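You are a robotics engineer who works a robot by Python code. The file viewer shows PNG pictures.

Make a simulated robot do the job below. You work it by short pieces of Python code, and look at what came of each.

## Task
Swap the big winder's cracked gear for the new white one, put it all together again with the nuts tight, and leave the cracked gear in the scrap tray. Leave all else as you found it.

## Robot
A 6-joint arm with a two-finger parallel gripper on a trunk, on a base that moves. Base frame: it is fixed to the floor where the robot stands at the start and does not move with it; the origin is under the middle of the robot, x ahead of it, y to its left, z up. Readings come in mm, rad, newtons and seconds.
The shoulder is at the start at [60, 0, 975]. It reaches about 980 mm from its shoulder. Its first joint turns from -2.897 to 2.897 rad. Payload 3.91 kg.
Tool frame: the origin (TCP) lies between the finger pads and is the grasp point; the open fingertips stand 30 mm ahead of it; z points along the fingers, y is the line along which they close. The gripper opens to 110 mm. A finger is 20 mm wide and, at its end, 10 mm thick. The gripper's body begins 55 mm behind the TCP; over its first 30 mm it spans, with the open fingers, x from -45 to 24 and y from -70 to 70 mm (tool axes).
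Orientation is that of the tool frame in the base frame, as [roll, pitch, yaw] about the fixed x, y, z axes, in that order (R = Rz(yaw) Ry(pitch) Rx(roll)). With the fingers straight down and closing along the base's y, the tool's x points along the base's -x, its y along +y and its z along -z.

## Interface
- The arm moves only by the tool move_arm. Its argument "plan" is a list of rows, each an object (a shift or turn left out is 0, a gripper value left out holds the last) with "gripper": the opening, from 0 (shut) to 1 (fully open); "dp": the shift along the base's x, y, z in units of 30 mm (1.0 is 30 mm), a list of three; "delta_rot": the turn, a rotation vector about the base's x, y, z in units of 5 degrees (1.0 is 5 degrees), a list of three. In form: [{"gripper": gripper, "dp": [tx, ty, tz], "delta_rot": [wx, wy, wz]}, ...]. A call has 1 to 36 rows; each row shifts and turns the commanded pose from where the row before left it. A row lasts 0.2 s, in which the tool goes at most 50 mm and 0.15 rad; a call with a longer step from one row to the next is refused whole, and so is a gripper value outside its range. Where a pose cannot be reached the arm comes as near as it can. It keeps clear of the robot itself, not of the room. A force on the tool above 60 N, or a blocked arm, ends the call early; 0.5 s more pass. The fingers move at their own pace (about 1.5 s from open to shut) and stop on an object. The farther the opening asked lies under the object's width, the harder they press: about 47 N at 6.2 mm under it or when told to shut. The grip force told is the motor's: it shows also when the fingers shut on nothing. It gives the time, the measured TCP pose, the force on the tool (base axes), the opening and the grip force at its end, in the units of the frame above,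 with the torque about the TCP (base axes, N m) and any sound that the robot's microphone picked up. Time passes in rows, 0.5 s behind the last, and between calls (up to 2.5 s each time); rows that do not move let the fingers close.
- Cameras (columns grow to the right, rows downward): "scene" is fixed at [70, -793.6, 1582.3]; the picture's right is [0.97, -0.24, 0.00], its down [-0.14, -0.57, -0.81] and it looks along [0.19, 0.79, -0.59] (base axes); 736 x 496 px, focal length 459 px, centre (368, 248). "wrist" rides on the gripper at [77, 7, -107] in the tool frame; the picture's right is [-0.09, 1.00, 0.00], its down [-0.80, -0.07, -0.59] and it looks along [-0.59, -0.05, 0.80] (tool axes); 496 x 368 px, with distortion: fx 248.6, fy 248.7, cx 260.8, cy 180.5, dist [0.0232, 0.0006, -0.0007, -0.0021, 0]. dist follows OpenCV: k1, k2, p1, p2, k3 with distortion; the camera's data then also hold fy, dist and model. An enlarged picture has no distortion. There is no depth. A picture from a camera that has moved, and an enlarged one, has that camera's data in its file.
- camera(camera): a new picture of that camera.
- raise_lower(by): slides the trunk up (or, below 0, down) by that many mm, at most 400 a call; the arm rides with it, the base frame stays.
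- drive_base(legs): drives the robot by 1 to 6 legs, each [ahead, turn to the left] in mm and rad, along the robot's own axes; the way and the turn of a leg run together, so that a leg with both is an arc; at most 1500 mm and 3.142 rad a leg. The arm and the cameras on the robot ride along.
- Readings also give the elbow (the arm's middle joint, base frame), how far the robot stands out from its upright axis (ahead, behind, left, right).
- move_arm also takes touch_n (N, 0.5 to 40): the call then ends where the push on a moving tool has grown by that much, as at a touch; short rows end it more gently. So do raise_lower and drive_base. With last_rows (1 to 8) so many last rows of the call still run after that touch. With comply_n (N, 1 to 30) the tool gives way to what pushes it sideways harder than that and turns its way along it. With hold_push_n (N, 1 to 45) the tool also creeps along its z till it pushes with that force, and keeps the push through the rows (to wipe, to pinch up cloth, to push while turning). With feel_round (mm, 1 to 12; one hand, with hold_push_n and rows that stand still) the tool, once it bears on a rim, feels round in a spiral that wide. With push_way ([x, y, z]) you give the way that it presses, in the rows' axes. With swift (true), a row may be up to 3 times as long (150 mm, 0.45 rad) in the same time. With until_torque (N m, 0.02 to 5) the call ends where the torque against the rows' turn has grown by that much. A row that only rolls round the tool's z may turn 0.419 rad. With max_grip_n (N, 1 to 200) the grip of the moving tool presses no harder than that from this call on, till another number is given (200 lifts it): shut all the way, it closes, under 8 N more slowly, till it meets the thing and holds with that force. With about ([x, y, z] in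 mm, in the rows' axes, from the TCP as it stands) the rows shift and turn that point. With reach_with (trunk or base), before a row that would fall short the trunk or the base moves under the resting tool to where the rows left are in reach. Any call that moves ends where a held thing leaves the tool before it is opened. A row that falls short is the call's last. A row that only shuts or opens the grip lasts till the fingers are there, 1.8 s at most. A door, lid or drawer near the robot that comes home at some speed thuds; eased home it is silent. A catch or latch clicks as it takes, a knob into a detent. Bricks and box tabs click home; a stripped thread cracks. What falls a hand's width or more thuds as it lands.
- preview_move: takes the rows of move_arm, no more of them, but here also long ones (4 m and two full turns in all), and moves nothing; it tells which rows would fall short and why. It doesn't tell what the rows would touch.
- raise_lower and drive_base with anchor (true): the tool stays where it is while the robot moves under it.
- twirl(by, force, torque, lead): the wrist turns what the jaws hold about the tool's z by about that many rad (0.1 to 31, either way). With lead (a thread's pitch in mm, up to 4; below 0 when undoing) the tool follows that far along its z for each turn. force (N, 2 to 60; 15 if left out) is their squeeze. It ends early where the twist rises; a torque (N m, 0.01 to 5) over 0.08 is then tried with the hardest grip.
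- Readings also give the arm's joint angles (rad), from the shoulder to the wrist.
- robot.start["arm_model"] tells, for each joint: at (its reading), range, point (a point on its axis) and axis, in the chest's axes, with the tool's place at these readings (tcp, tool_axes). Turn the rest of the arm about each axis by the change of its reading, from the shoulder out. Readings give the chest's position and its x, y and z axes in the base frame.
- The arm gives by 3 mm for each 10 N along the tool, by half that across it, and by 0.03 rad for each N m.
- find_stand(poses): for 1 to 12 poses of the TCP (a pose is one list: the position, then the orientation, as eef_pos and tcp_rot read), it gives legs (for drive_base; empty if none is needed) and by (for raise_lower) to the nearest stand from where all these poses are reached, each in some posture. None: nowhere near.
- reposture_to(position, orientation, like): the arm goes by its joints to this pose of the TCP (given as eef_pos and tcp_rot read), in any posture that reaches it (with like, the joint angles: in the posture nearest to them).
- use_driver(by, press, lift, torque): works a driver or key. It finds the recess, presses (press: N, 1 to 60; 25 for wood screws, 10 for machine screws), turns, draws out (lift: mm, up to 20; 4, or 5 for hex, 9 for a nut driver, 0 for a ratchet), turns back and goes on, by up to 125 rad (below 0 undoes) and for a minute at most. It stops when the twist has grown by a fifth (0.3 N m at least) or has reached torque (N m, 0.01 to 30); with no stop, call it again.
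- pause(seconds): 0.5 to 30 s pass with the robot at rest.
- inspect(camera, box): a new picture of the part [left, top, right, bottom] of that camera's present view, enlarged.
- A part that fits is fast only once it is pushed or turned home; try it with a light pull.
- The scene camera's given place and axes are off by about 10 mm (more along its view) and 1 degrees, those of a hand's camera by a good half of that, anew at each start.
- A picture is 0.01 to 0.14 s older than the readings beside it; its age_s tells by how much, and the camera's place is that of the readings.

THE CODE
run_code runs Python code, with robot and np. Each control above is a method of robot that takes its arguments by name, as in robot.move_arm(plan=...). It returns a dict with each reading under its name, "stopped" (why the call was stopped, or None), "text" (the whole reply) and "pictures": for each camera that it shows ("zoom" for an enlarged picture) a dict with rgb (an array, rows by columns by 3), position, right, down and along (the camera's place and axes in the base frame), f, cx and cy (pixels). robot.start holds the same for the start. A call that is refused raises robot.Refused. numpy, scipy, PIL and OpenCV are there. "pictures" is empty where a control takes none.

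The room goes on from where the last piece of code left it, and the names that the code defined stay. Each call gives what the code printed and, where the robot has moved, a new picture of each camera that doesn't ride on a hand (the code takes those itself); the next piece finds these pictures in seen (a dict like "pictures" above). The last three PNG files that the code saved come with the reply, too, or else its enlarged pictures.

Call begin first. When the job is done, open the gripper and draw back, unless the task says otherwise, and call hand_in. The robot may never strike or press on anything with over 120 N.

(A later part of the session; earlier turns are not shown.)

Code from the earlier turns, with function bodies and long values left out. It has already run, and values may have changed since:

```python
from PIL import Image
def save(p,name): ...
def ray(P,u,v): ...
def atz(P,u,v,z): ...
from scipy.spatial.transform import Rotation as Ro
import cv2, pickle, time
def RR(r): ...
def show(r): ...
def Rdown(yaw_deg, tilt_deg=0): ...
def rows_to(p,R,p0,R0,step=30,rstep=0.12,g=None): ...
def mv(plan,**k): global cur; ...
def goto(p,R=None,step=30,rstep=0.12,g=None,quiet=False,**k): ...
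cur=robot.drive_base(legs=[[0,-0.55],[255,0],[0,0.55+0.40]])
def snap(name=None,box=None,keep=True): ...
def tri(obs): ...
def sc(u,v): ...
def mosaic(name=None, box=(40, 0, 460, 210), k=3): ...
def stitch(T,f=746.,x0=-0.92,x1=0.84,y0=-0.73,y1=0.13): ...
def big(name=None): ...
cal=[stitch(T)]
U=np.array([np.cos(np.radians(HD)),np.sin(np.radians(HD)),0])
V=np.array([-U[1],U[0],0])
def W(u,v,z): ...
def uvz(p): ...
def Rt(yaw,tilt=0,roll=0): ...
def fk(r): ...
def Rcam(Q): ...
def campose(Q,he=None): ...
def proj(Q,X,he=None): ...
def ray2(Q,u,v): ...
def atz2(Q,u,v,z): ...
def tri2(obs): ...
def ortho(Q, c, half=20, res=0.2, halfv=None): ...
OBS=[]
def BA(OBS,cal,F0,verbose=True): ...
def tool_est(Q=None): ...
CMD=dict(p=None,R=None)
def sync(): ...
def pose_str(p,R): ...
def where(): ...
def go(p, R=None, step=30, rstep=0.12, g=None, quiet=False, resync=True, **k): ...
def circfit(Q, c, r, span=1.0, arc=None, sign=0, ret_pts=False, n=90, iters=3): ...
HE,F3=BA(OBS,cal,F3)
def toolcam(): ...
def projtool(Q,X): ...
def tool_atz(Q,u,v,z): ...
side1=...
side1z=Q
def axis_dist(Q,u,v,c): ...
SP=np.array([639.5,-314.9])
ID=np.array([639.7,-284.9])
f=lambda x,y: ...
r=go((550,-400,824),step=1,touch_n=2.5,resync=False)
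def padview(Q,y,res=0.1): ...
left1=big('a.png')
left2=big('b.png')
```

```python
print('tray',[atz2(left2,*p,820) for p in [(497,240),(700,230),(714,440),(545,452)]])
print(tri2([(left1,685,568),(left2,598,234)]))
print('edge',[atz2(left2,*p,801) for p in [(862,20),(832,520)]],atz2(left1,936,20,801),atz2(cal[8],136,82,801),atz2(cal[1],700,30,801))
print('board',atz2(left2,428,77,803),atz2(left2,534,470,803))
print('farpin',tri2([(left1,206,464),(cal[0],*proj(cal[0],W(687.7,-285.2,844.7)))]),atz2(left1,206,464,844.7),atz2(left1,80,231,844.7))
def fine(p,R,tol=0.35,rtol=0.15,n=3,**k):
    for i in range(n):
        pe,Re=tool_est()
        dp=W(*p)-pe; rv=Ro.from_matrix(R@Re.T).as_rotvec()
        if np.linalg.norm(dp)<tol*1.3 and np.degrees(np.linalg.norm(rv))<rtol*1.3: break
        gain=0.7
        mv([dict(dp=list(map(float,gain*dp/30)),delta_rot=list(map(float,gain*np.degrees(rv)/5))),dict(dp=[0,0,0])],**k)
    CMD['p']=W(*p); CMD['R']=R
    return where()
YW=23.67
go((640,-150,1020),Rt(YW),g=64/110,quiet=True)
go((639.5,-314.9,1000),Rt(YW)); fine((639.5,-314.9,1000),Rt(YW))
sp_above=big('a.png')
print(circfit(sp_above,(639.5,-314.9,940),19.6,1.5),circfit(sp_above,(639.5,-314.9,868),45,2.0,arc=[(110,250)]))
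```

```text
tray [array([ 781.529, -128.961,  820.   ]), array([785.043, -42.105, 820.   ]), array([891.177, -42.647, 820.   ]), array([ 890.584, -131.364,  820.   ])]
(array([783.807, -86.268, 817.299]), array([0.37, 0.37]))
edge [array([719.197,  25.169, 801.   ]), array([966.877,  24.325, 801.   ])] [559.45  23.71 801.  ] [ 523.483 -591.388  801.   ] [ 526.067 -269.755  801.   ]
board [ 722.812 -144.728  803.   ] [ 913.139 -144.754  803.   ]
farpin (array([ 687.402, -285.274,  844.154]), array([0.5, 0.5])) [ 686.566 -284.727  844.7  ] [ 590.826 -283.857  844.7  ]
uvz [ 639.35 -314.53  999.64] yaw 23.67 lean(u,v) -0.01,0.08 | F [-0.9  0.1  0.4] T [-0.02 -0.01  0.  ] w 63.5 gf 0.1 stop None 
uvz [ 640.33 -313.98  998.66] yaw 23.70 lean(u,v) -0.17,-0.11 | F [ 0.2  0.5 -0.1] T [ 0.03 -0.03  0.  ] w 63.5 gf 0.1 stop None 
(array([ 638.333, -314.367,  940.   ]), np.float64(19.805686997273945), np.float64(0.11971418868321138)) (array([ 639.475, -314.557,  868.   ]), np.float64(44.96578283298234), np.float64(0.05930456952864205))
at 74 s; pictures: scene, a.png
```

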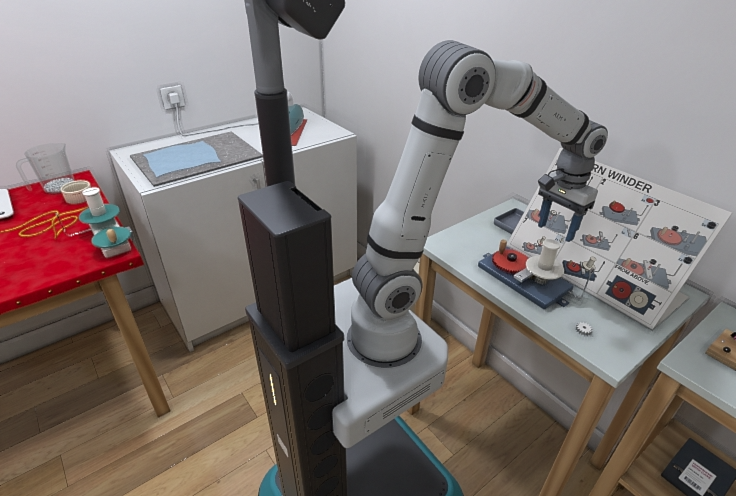

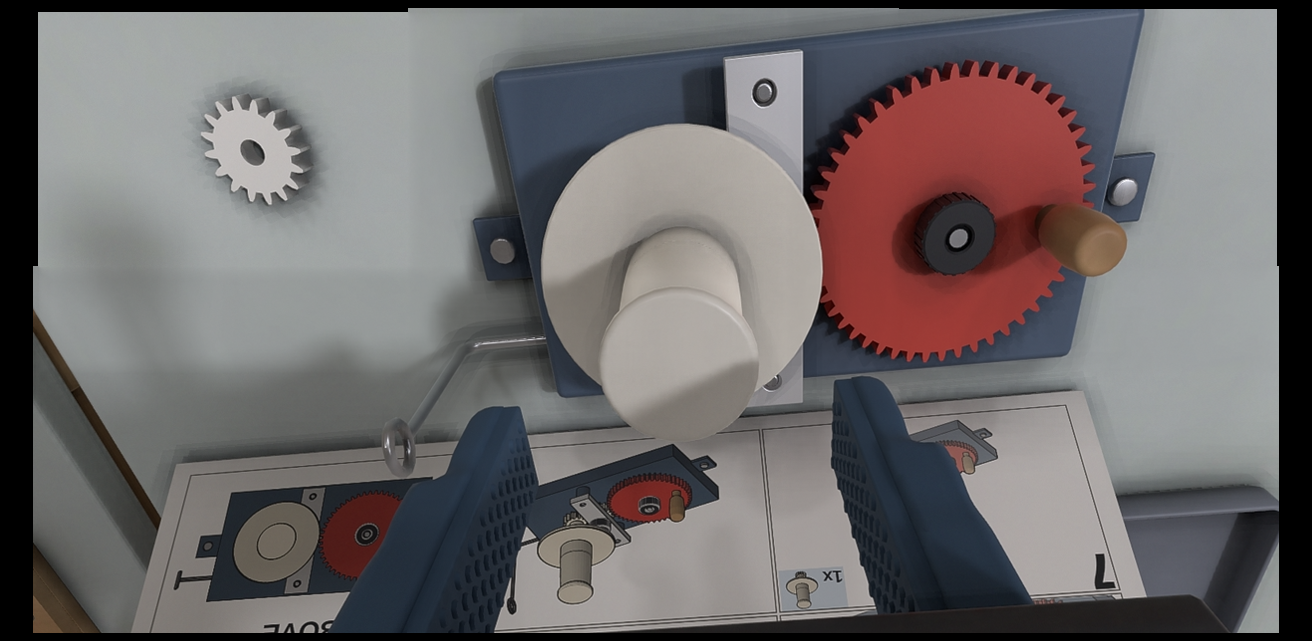

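```python
LOG=[]
def intool(Q,c):
    p,R=tool_est(Q); return R.T@(W(*c)-p)
def step(du=0,dv=0,dz=0,yaw=0,lu=0,lv=0,n=None,g=None,stp=10,quiet=False,extra=0,**k):
    # relative move in the table frame; lu, lv: change of the fingers' lean toward +u, +v (deg)
    d=W(du,dv,dz); rv=np.array([0,0,yaw])-lu*V+lv*U
    n=n or int(max(1,np.ceil(np.linalg.norm(d)/stp),np.ceil(np.linalg.norm(rv)/6)))
    row=dict(dp=list(map(float,d/n/30)),delta_rot=list(map(float,rv/n/5)))
    if g is not None: row['gripper']=g/110
    r=mv([dict(row) for _ in range(n)]+[dict(dp=[0,0,0])]*extra,**k)
    if not quiet:
        where(); p,Rf=fk(r); print('   eef',np.round(uvz(r['eef_pos']),1),'fk',pose_str(p,Rf))
    return r
def grip(w,**k):
    r=mv([dict(gripper=w/110)],**k); r=mv([dict(dp=[0,0,0])]*2); where(); return r
step(-0.4,-0.5,-74)
Q=big('a.png'); sp_pre=Q
c=circfit(Q,(639.5,-314.9,868),45,2.0,arc=[(130,230)]); print(c,intool(Q,c[0]))
```

```text
uvz [ 639.65 -316.04  926.09] yaw 23.63 lean(u,v) 0.13,-0.34 | F [-0.2  0.4  0. ] T [ 0.02  0.   -0.02] w 63.5 gf 0.1 stop None 
   eef [ 640.1 -315.8  925.7] fk uvz [ 640.04 -316.51  925.51] yaw 23.68 lean(u,v) 0.12,-0.42
(array([ 639.101, -315.09 ,  868.   ]), np.float64(44.58524394400011), np.float64(0.034674191485251527)) [ 0.689  1.285 58.084]
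at 76 s; pictures: scene, a.png
```

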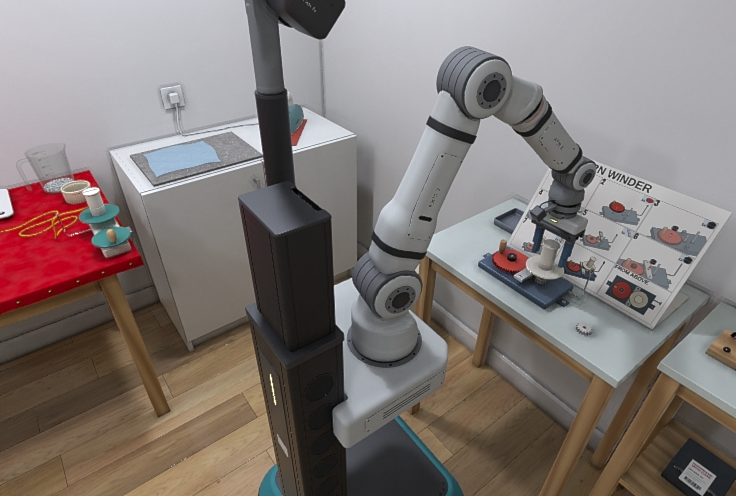

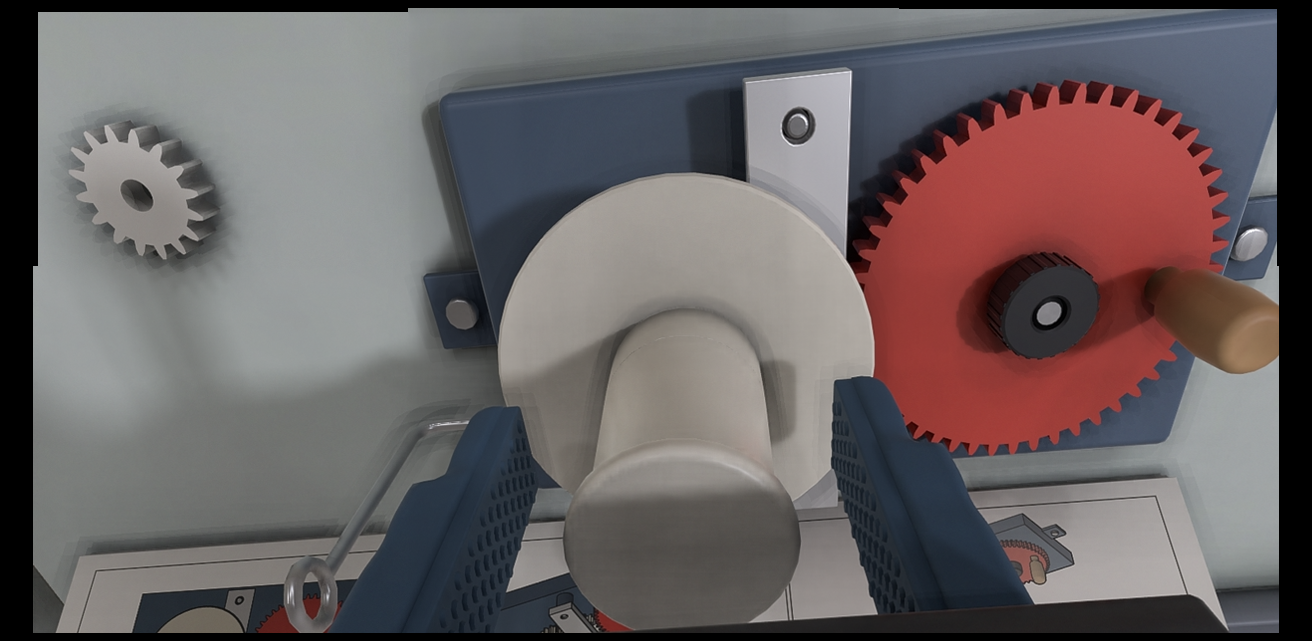

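```python
def spool_meas(Q,zt=940,c0=None):
    p,R=tool_est(Q)
    c0=uvz(p)[:2] if c0 is None else c0
    a=circfit(Q,(c0[0],c0[1],zt-72),45,2.5,arc=[(95,265)])
    b=circfit(Q,(c0[0],c0[1],zt-2),19.8,1.5,arc=[(60,110),(160,200),(250,300)])
    print('flange',a[0],round(a[1],2),round(a[2],3),'tool',intool(Q,a[0]),'| cap',b[0],round(b[1],2),round(b[2],3),'tool',intool(Q,b[0]))
spool_meas(Q)
step(-0.3,0.7,0,lv=0.2,extra=1)
spool_meas(big())
grip(44)
grip(0,max_grip_n=30)
sp_grip=big('a.png'); spool_meas(sp_grip)
```

```text
flange [ 640.07  -315.156  868.   ] 45.44 0.13 tool [-0.281  1.225 58.087] | cap [ 640.304 -315.196  938.   ] 20.1 0.063 tool [ -0.682   0.775 -11.911]
uvz [ 639.25 -313.96  926.04] yaw 23.60 lean(u,v) 0.44,0.10 | F [-0.  -0.1 -1.3] T [ 0.01 -0.    0.  ] w 63.5 gf 0.0 stop None 
   eef [ 639.5 -314.1  925.6] fk uvz [ 639.59 -314.61  926.14] yaw 23.71 lean(u,v) 0.49,-0.03
flange [ 639.939 -314.366  868.   ] 45.23 0.097 tool [-0.244 -0.508 58.046] | cap [ 640.169 -314.519  938.   ] 19.99 0.072 tool [ -1.011  -0.528 -11.951]
uvz [ 639.24 -313.95  925.84] yaw 23.60 lean(u,v) 0.43,0.11 | F [-0.2  0.4  0.2] T [ 0.    0.03 -0.01] w 43.7 gf 0.0 stop None 
uvz [ 638.78 -315.18  925.82] yaw 23.60 lean(u,v) 0.36,0.25 | F [-0.1  0.8 -0.2] T [0.03 0.05 0.  ] w 38.1 gf 25.4 stop None 
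flange [ 639.361 -315.343  868.   ] 45.32 0.108 tool [-0.221 -0.407 57.823] | cap [ 639.712 -315.284  938.   ] 20.02 0.176 tool [ -1.013  -0.041 -12.173]
at 81 s; pictures: scene, a.png
```

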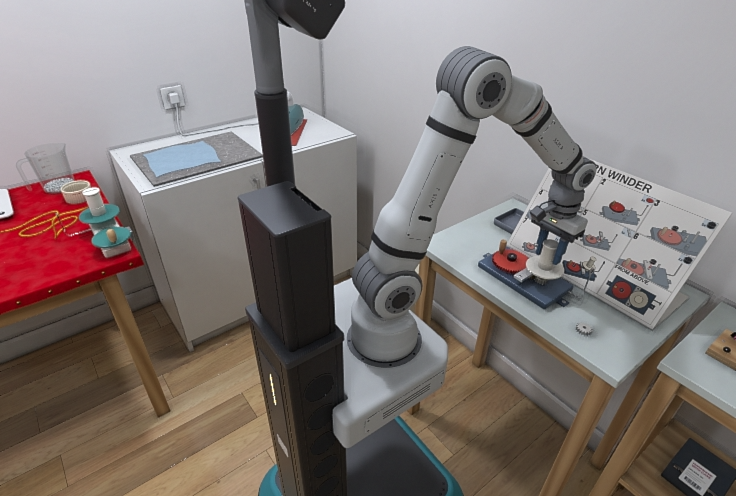

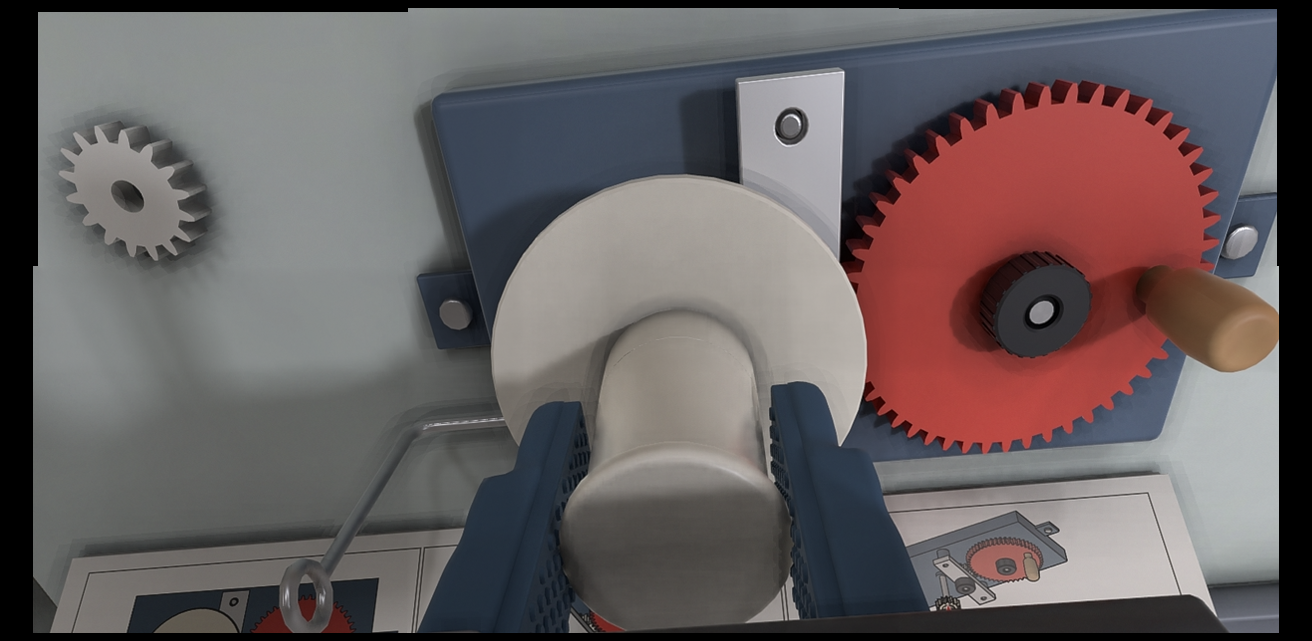

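```python
sp_grip_r=cur
def scz(name,box=(500,215,590,300)):
    Z=robot.inspect(camera='scene',box=list(box))['pictures']['zoom']; save(Z,name); return Z
r=step(dz=16,stp=2,touch_n=10)
if not r['stopped']: r=step(dz=50,stp=4,touch_n=10)
scz('a.png'); Q=big('b.png'); spool_meas(Q,zt=tool_est(Q)[0][2]+14.2)
```

```text
uvz [ 639.19 -315.34  941.15] yaw 23.61 lean(u,v) 0.37,0.07 | F [ 0.7 -0.4 -1.5] T [-0.02  0.04  0.02] w 38.1 gf 25.7 stop None 
   eef [ 639.9 -314.8  940.5] fk uvz [ 639.43 -315.39  940.41] yaw 23.68 lean(u,v) 0.28,0.07
uvz [ 640.05 -314.88  990.89] yaw 23.72 lean(u,v) 0.47,0.10 | F [ 0.2  0.1 -0.5] T [-0.02  0.01  0.01] w 38.1 gf 25.6 stop None 
   eef [ 640.2 -315.3  990.6] fk uvz [ 640.27 -315.61  991.14] yaw 23.62 lean(u,v) 0.49,-0.01
flange [ 640.766 -315.184  933.088] 45.29 0.114 tool [-0.241 -0.407 57.803] | cap [ 640.954 -315.045 1003.088] 20.11 0.143 tool [ -1.004  -0.137 -12.192]
at 86 s; pictures: scene, a.png, b.png
```

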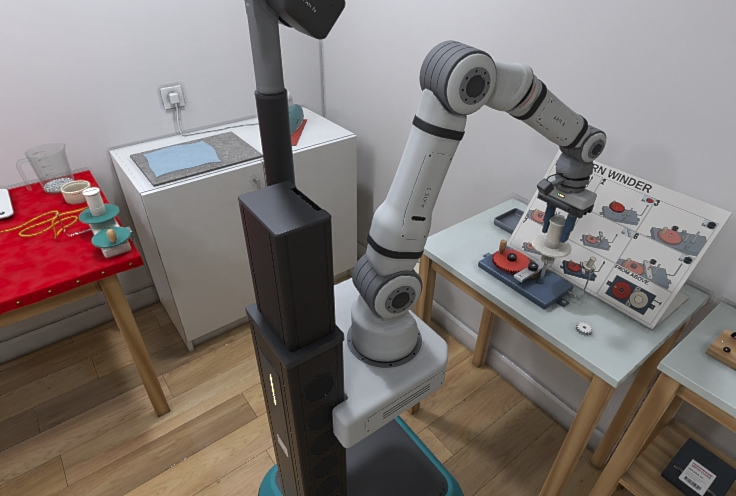

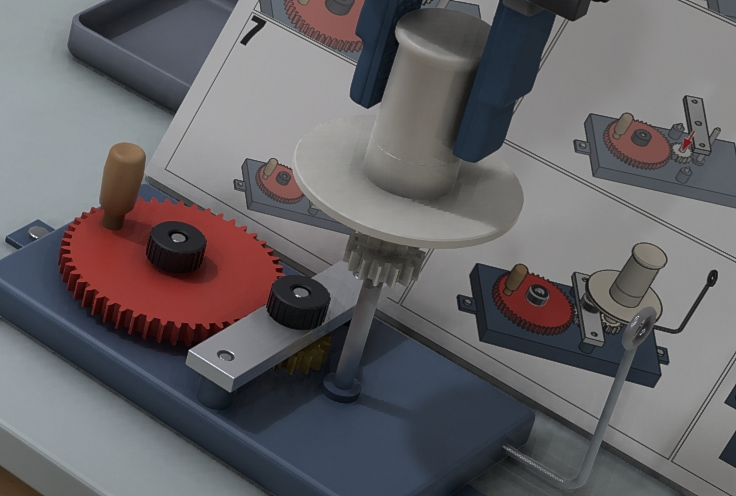

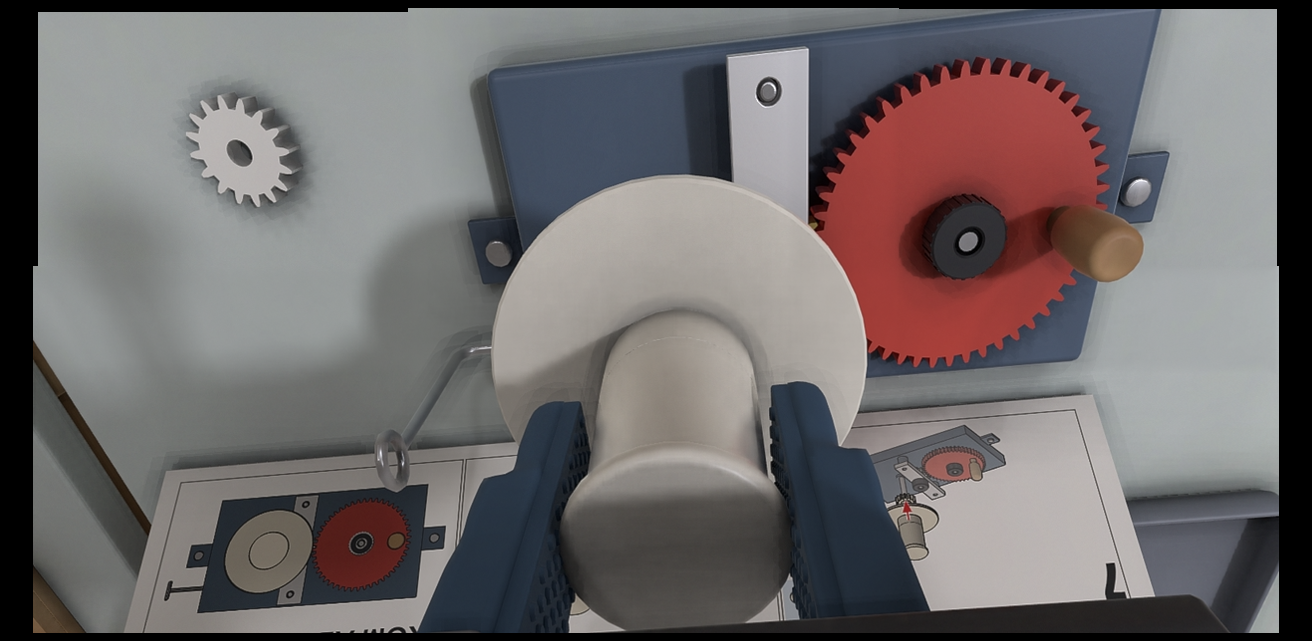

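```python
r=step(dz=30,stp=4,touch_n=10)
Z=scz('a.png',(515,225,575,290))
```

```text
uvz [ 640.45 -315.72 1020.76] yaw 23.68 lean(u,v) 0.53,0.11 | F [-0.3 -0.1 -1.4] T [-0.01 -0.01 -0.01] w 38.1 gf 25.4 stop None 
   eef [ 640.9 -316.1 1021. ] fk uvz [ 640.25 -316.15 1021.11] yaw 23.68 lean(u,v) 0.44,0.01
at 88 s; pictures: scene, a.png
```

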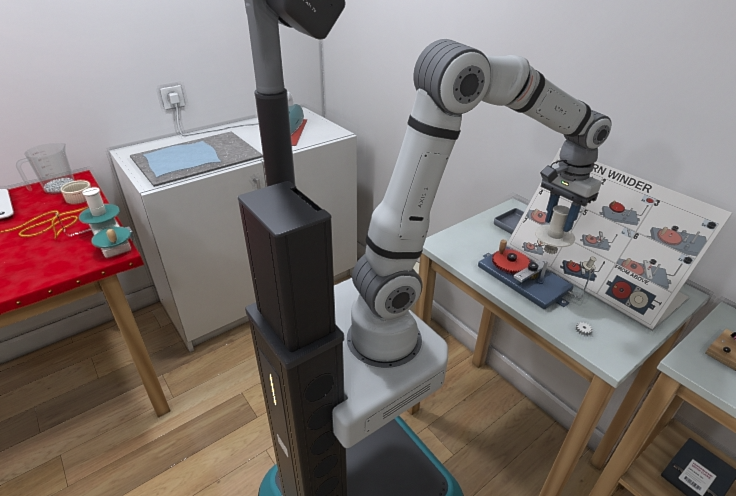

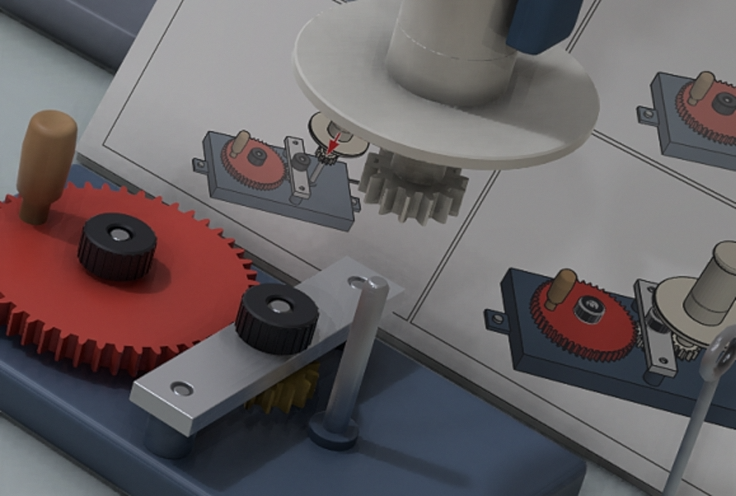

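```python
step(du=-10,dv=260,stp=20,lu=-0.3)
step(dz=-105,stp=15,extra=1)
Q=big(); spool_meas(Q,zt=tool_est(Q)[0][2]+14.2)
```

```text
uvz [ 629.25  -54.62 1020.97] yaw 23.53 lean(u,v) 0.02,0.14 | F [-0.6 -0.1 -0.3] T [0.02 0.   0.  ] w 38.1 gf 25.0 stop None 
   eef [ 629.9  -54.9 1020.6] fk uvz [ 630.07  -55.55 1020.69] yaw 23.57 lean(u,v) 0.10,0.17
uvz [629.11 -55.16 915.46] yaw 23.69 lean(u,v) 0.08,0.08 | F [-0.1  0.6 -0.8] T [-0.   -0.01  0.06] w 38.1 gf 25.5 stop None 
   eef [631.1 -53.6 916.2] fk uvz [629.57 -55.65 916.  ] yaw 23.66 lean(u,v) -0.01,0.09
flange [630.296 -55.554 857.66 ] 45.58 0.06 tool [-1.112 -0.465 57.801] | cap [630.106 -55.356 927.66 ] 19.98 0.1 tool [ -1.017  -0.173 -12.199]
at 93 s; pictures: scene, 306_zoom.png, 307_zoom.png, 308_zoom.png
```

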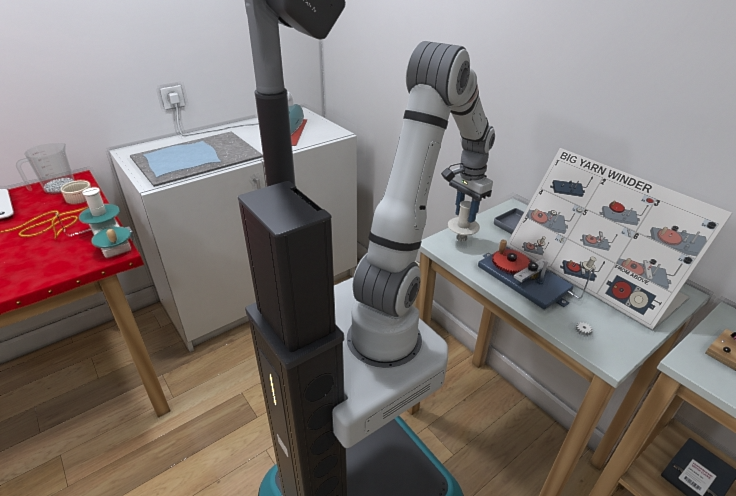

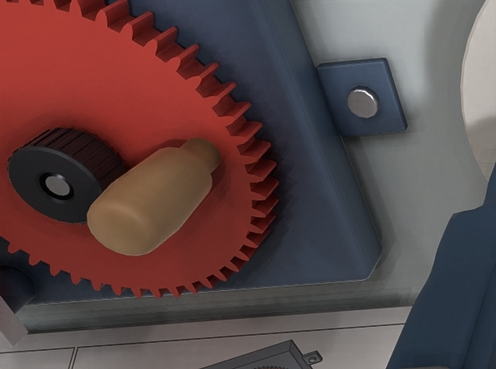

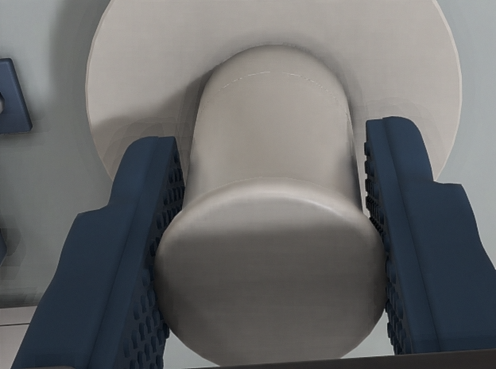

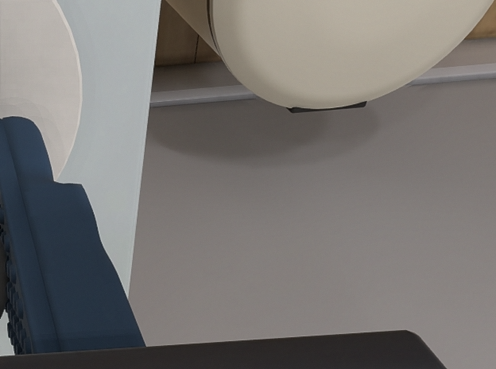

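```python
r=step(dz=-20,stp=1,touch_n=3)
Z=scz('a.png',(430,190,510,260))
```

```text
uvz [629.49 -54.22 903.11] yaw 23.60 lean(u,v) -0.03,0.19 | F [-0.8  0.2  1.5] T [ 0.01 -0.   -0.03] w 38.1 gf 25.5 stop stopped in row 17: the force on the tool changed by as much as was asked; the commanded pose now lies on the row's line, as far along as the tool got 
   eef [631.1 -53.7 901.6] fk uvz [630.25 -55.32 901.49] yaw 23.65 lean(u,v) 0.06,0.11
at 97 s; pictures: scene, a.png
```

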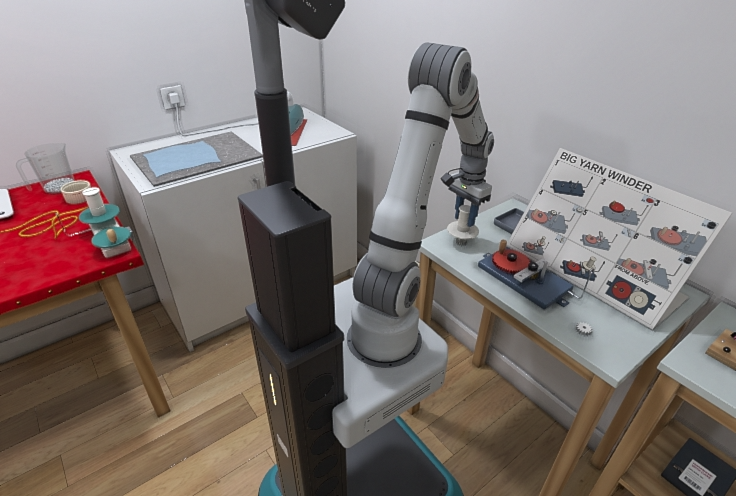

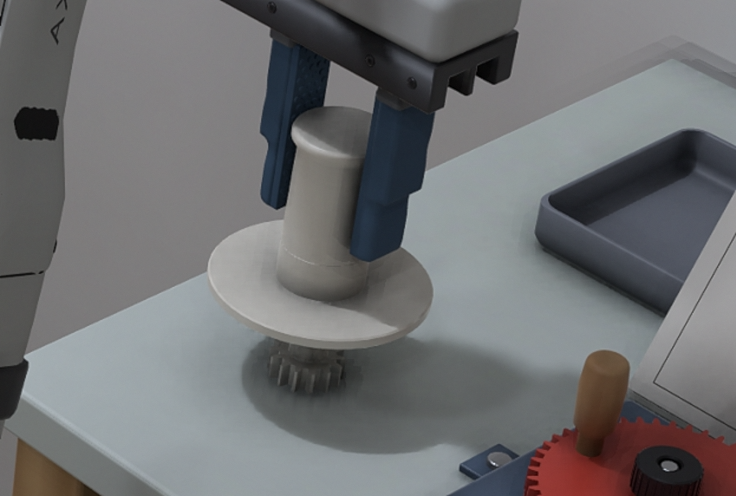

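```python
sp_set_r=cur
grip(44); grip(64)
sp_rel=big(); spool_meas(sp_rel,zt=916)
step(dz=100,stp=15)
go((640,-285,1000),Rt(YW),g=1.0,quiet=True)
go((640,-285,950),Rt(YW)); n1=big('a.png')
go((640,-285,950),Rt(YW+70)); n2=big('b.png')
go((640,-285,950),Rt(YW-70)); n3=big('c.png')
go((640,-285,950),Rt(YW))
```

```text
uvz [629.61 -54.18 902.9 ] yaw 23.60 lean(u,v) -0.03,0.19 | F [ 0.4  0.2 -0.3] T [ 0.    0.01 -0.01] w 43.9 gf 0.1 stop None 
uvz [629.73 -54.14 902.69] yaw 23.60 lean(u,v) -0.04,0.19 | F [-1.4 -0.6  0. ] T [-0.03  0.01  0.01] w 64.1 gf 0.1 stop None 
flange [629.988 -54.582 844.   ] 45.62 0.087 tool [-0.305 -0.635 58.685] | cap [630.596 -54.72  914.   ] 20.23 0.03 tool [ -0.863  -0.538 -11.316]
uvz [ 629.09  -54.74 1002.89] yaw 23.56 lean(u,v) 0.11,0.21 | F [-0.1 -0.9 -0.3] T [ 0.02  0.01 -0.01] w 64.1 gf 0.0 stop None 
   eef [ 629.   -54.9 1002.7] fk uvz [ 629.25  -54.66 1002.43] yaw 23.68 lean(u,v) 0.16,0.17
uvz [ 641.45 -286.28  950.95] yaw 23.72 lean(u,v) -0.24,-0.10 | F [ 0.6 -0.5 -0.4] T [0.01 0.03 0.01] w 110.1 gf 0.1 stop None 
uvz [ 641.03 -284.97  948.77] yaw 93.51 lean(u,v) -0.20,0.10 | F [ 1.1 -0.9  0.1] T [-0.02 -0.01 -0.01] w 110.1 gf 0.0 stop None 
uvz [ 639.45 -282.94  951.3 ] yaw -46.31 lean(u,v) -0.33,-0.34 | F [-0.1  0.3 -1. ] T [ 0.01 -0.   -0.02] w 110.1 gf 0.1 stop None 
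uvz [ 640.12 -287.46  950.21] yaw 23.63 lean(u,v) 0.05,0.12 | F [ 0.  -0.2  0.1] T [-0.02 -0.01  0.02] w 110.1 gf 0.1 stop None
at 114 s; pictures: scene, a.png, b.png, c.png
```

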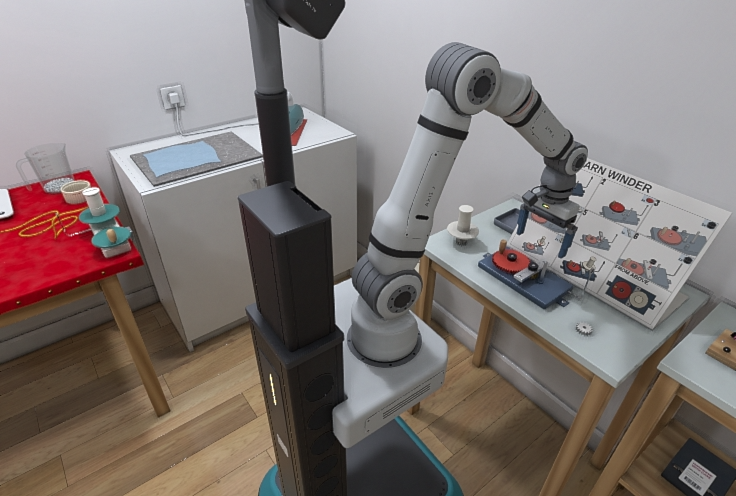

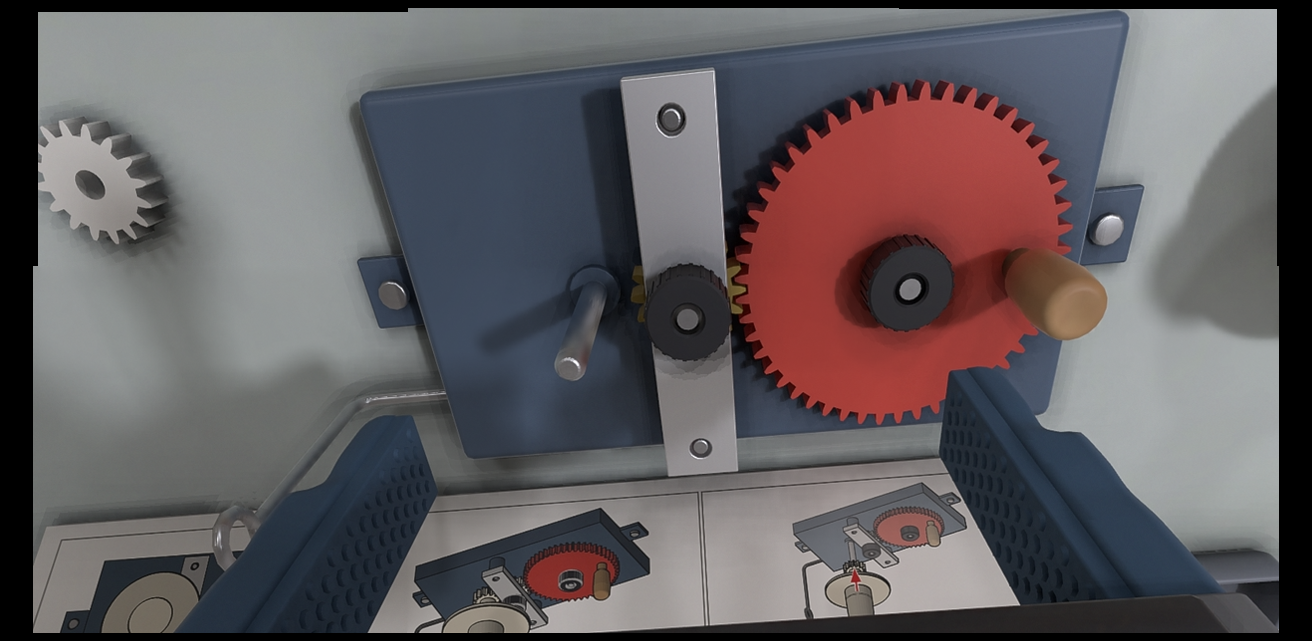

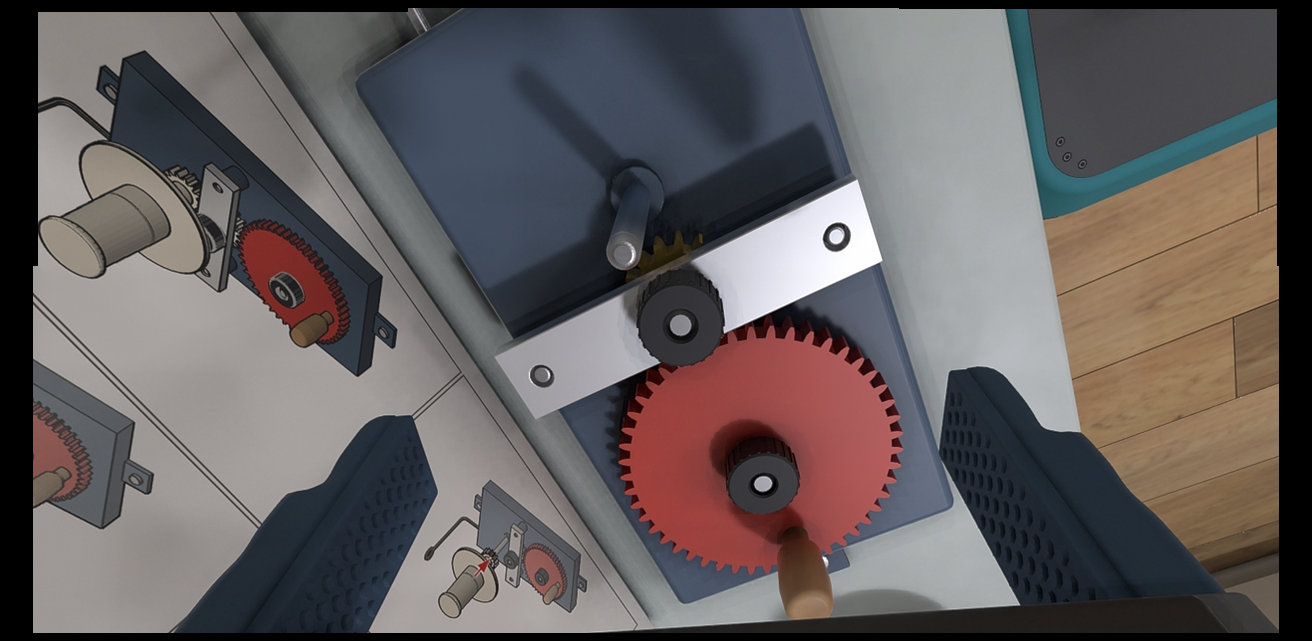

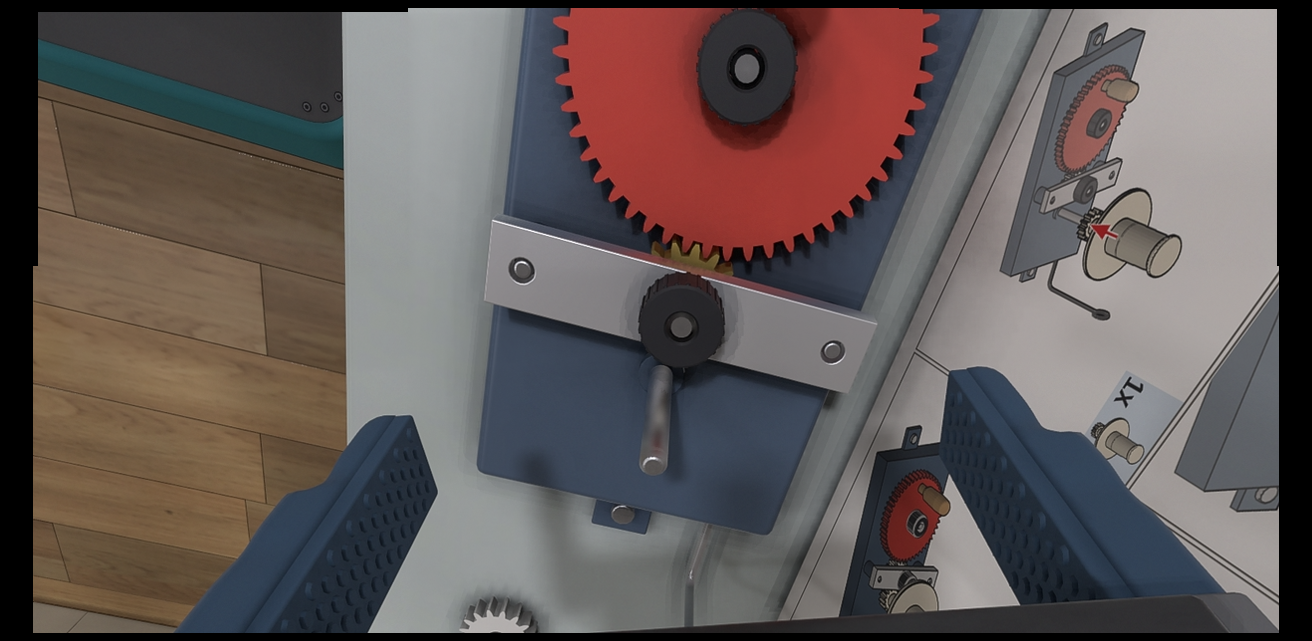

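```python
i1=len(cal); cal+= [n1,n2,n3,sp_above,sp_pre,left1]
new={'istud':[(0,687.5,319),(1,680,325),(2,681,327)],'spin':[(0,570,367),(1,623.5,253.5),(2,653,464.5)],
'pin':[(0,671.5,119.5),(1,836.5,237),(2,521.5,270),(3,764,92.5),(4,798.5,125.5),(5,79.5,231)],'fpin':[(0,700.5,448),(1,541.5,376),(2,833,352),(5,206,464)],
'stud':[(0,910.5,289),(1,763,484),(2,746.5,68),(3,958.5,238),(4,1050.5,313),(5,302,348)],'tabR':[(0,393,295),(2,623,514),(3,502,251),(4,461.5,314)],'tabL':[(0,1106.5,230),(3,1124.5,191),(5,509,298)]}
rad={'istud':3.0,'stud':3.0,'pin':3.8,'fpin':3.8,'spin':2.5,'tabR':4.6,'tabL':4.6}
rows=[]
for k,o in new.items():
    X,res=tri2([(cal[i1+i],u,v) for i,u,v in o]); print(k,X,res)
    F3.setdefault(k,X)
    row=[]
    for i,u,v in o:
        Qi=cal[i1+i]; c0=atz2(Qi,u,v,X[2]); c,r_,e=circfit(Qi,c0,rad[k],0.5)
        ok=np.linalg.norm(c-c0)<0.3
        print('  ',i,np.round(c-c0,2)[:2],round(r_,2),round(e,3),ok)
        OBS.append((i1+i,k,proj(Qi,W(*(c if ok else c0)))))
HE,F3=BA(OBS,cal,F3); print(toolcam()[0])
```

```text
istud [ 640.057 -284.895  855.748] [0.25 0.96 0.97]
   0 [ 0.02 -0.09] 3.02 0.01 True
   1 [-0.06 -0.  ] 3.02 0.012 True
   2 [ 0. -0.] 3.01 0.011 True
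spin [ 639.856 -314.841  883.806] [0.13 0.85 0.84]
   0 [ 0.39 -0.47] 3.02 0.074 False
   1 [-0.21  0.01] 2.51 0.088 True
   2 [ 0.11 -0.49] 3.06 0.069 False
pin [ 591.653 -284.459  843.838] [0.29 1.08 0.51 0.19 0.11 0.74]
   0 [-0.07 -0.1 ] 3.77 0.03 True
   1 [ 0.02 -0.06] 3.83 0.02 True
   2 [-0.1  0. ] 3.7 0.022 True
   3 [-0.06  0.07] 3.74 0.023 True
   4 [ 0.03 -0.09] 3.79 0.02 True
   5 [-0.05 -0.02] 3.66 0.059 True
fpin [ 687.812 -285.282  843.92 ] [0.46 1.05 0.61 0.8 ]
   0 [-0.11  0.02] 3.69 0.04 True
   1 [-0.09 -0.02] 3.72 0.024 True
   2 [-0.27  0.1 ] 3.67 0.041 True
   5 [-0.27  0.01] 3.71 0.049 True
stud [ 639.987 -220.764  847.634] [0.53 1.28 0.65 0.2  0.4  0.97]
   0 [-0.02 -0.2 ] 3.04 0.011 True
   1 [ 0.02 -0.24] 3.06 0.02 True
   2 [ 0.02 -0.07] 3.0 0.012 True
   3 [-0.01 -0.13] 3.03 0.013 True
   4 [-0.02 -0.47] 3.04 0.019 False
   5 [ 0.3  -0.26] 3.04 0.016 False
tabR [ 638.949 -386.422  806.99 ] [0.21 0.2  0.29 0.3 ]
   0 [ 0.08 -0.34] 4.7 0.048 False
   2 [-0.28 -0.28] 4.76 0.053 False
   3 [-0.07  0.  ] 4.73 0.051 True
   4 [ 0.07 -0.3 ] 4.73 0.068 False
tabL [ 640.253 -147.895  806.965] [0.54 0.26 0.29]
   0 [0.1  0.45] 4.58 0.086 False
   3 [ 0.39 -0.21] 4.55 0.078 False
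   5 [-0.06 -0.2 ] 4.57 0.05 True
he [ 2.245  5.584 -3.813] [ 1.943 -4.595  1.132] sd [0.301 0.501 0.555] [1.531 1.219 1.051] rms 0.29267301753704833
fpin [ 687.537 -284.889  844.62 ] [0.258 0.211 0.627]
gear [ 595.892 -468.205  810.203] [0.163 0.159 0.589]
istud [ 639.77  -284.688  856.734] [0.213 0.192 0.661]
pin [ 591.763 -284.365  844.565] [0.185 0.167 0.549]
spin [ 639.536 -314.436  884.684] [0.203 0.182 0.646]
stud [ 640.04  -220.825  848.032] [0.227 0.206 0.568]
tabL [ 640.49  -148.022  807.318] [0.328 0.301 0.676]
tabR [ 639.312 -386.652  806.781] [0.235 0.187 0.64 ]
pose dev [0.312 0.223 0.126] [0.545 0.73  0.409]
[  74.362    9.197 -113.218]
at 114 s; pictures: none, as the robot has not moved
```

```python
ID=np.array([639.77,-284.7]); SP=np.array([639.55,-314.6])
go((640,-285,970),Rt(YW),g=30/110)
print(cur['t'],cur['joint angles'])
try:
    cur=robot.twirl(by=-1.0); print(cur['text']); where()
except robot.Refused as e: print('refused',e)
```

```text
uvz [ 640.42 -284.73  969.41] yaw 23.75 lean(u,v) 0.05,0.09 | F [-0.4 -0.8  0.2] T [ 0.03 -0.01 -0.01] w 81.2 gf 0.1 stop None 
114.7 [0.117, 0.202, 0.0, 1.991, 0.0, 0.948, -0.141]
t: 121.0
eef_pos: [700.5, 0.7, 969.3]
tcp_rot: [3.141, -0.002, -2.725]
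contact_force: [-0.2, -0.4, 0.3]
mean force: [0.09, -0.1, 0.0]
wrist_torque: [-0.02, 0.07, 0.03]
grip_width: 0.1
gripper_force: 8.2
joint angles: [0.115, 0.202, 0.0, 1.988, 0.0, 0.953, -0.14]
elbow: [391.5, -85.6, 1360.4]
trunk travel left (down, up): [-400.0, 210.0]
robot x, y, heading: [220.2, -141.0, 0.393]
stands out: [546.0, 260.0, 263.0, 263.0]
chest position: [221.1, -141.7, 974.4]
chest axes: [[0.9244, 0.3813, -0.0001], [-0.3813, 0.9244, 0.0], [0.0001, 0.0001, 1.0]]
fingers rolled: 0.0
strokes: 0
stopped: the jaws are shut, and hold nothing
uvz [ 639.04 -284.38  970.2 ] yaw 23.74 lean(u,v) -0.12,-0.02 | F [-0.3 -0.3  0.3] T [0.01 0.07 0.03] w 0.1 gf 8.2 stop the jaws are shut, and hold nothing
at 121 s; pictures: scene
```

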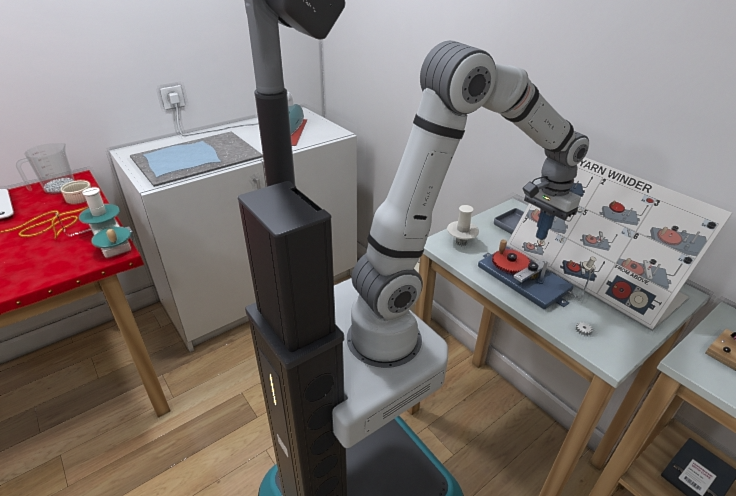

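```python
def tool_atx(Q,u,v,x):
    o,Rc=toolcam(); d=Rc@np.array([(u-Q['cx'])/Q['f'],(v-Q['cy'])/Q['f'],1]); return o+d*(x-o[0])/d[0]
grip(30,max_grip_n=200)
Q=big()
ys=np.arange(-45,45,0.1); zs=np.arange(35,-35,-0.1); yy,zz=np.meshgrid(ys,zs)
m=projtool(Q,np.stack([np.full_like(yy,9.5),yy,zz],-1)).astype(np.float32)
im=cv2.remap(Q['rgb'],m[...,0],m[...,1],cv2.INTER_CUBIC); im=np.clip(im*1.5,0,255).astype(np.uint8)
for y in (-35,-30,-25,-15,15,25,30,35): im[::5,int((y+45)*10)]=(255,0,0)
for z in (30,20,10,0,-10): im[int((35-z)*10),::5]=(255,0,0)
Image.fromarray(im).save('a.png')
```

```text
uvz [ 638.96 -284.78  969.79] yaw 23.74 lean(u,v) -0.13,-0.02 | F [-0.4  0.5 -0.2] T [ 0.    0.01 -0.01] w 30.1 gf 0.1 stop None
at 123 s; pictures: scene, a.png
```

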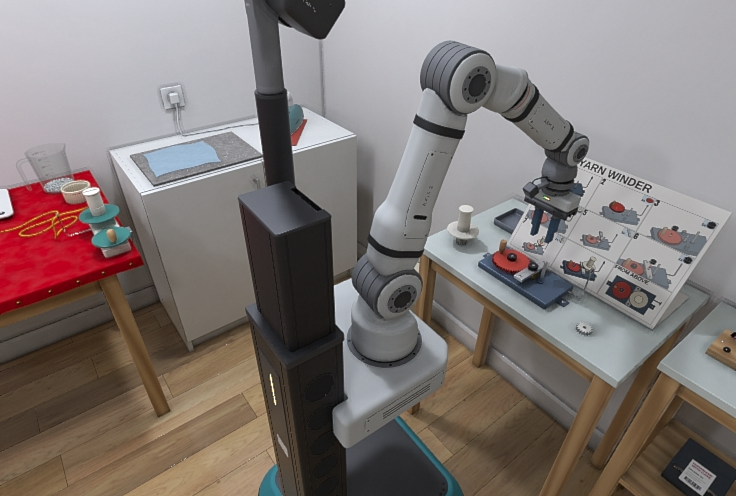

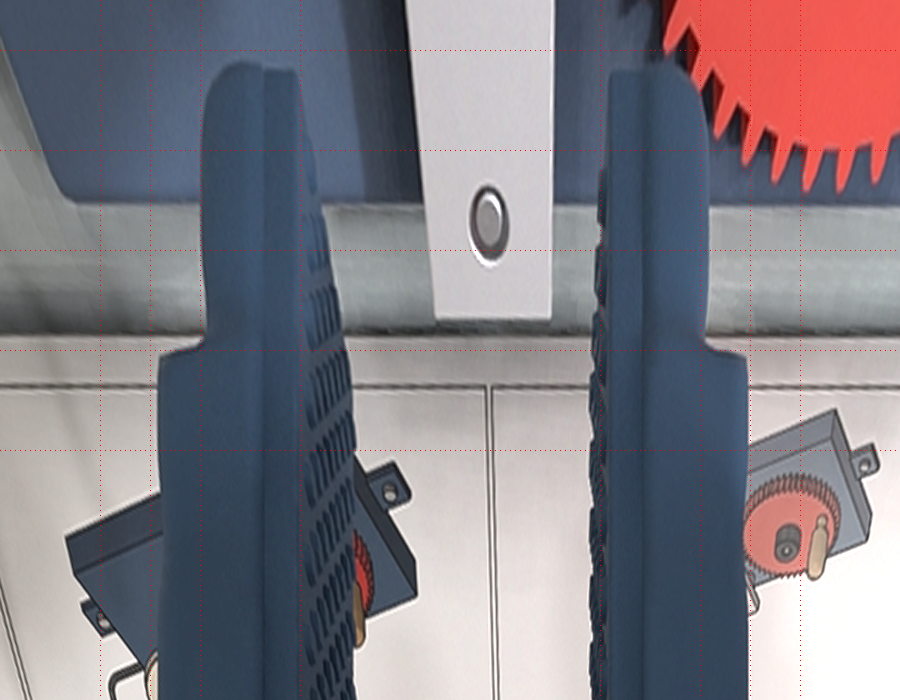

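```python
Y0=YW-90
def zoomat(c,k=6):
    # enlarged wrist picture centred on a table-frame point
    P=snap(keep=False); m=proj(P,W(*c)); w,h=496/k,368/k
    x=int(np.clip(m[0]-w/2,0,496-w-1)); y=int(np.clip(m[1]-h/2,0,368-h-1))
    return snap(None,[x,y,x+int(round(w)),y+int(round(h))],keep=False)
def up(Q,name,s=2): Image.fromarray(cv2.resize(Q['rgb'],None,fx=s,fy=s,interpolation=cv2.INTER_CUBIC)).save(name)
def studmeas(c=None,z=856.7,r=3.0,name=None,k=6):
    c=ID if c is None else c
    Q=zoomat((c[0],c[1],z),k)
    best=None
    for du in (-1.2,0,1.2):
        for dv in (-1.2,0,1.2):
            f=circfit(Q,(c[0]+du,c[1]+dv,z),r,1.2,sign=-1,n=48)
            sc_=f[2]+abs(f[1]-r)
            if best is None or sc_<best[0]: best=(sc_,f)
    f=best[1]; t=intool(Q,f[0])
    p,R=tool_est(Q); err=uvz(R@np.array([t[0],t[1],0]))
    print('stud',np.round(f[0],2),'r',round(f[1],2),round(f[2],3),'tool',np.round(t,2),'move by',np.round(err[:2],2))
    if name: up(Q,name)
    return err,Q
go((ID[0],ID[1],935),Rt(Y0),g=34/110)
go((ID[0],ID[1],900),Rt(Y0),stp:=10)
e,Q=studmeas(name='a.png'); scz('b.png',(505,225,575,295));
```

```text
uvz [ 640.83 -284.41  934.71] yaw -66.45 lean(u,v) 0.03,-0.04 | F [-0.5 -0.2  0.1] T [-0.01  0.02 -0.01] w 33.8 gf 0.2 stop None 
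uvz [ 640.05 -282.69  901.28] yaw -66.32 lean(u,v) 0.05,-0.16 | F [ 0.1  0.5 -0.2] T [-0.02 -0.    0.01] w 33.8 gf 0.0 stop None 
stud [ 639.7  -284.41  856.7 ] r 3.0 0.012 tool [-1.59 -0.37 44.58] move by [-0.38 -1.59]
at 127 s; pictures: scene, a.png, b.png
```

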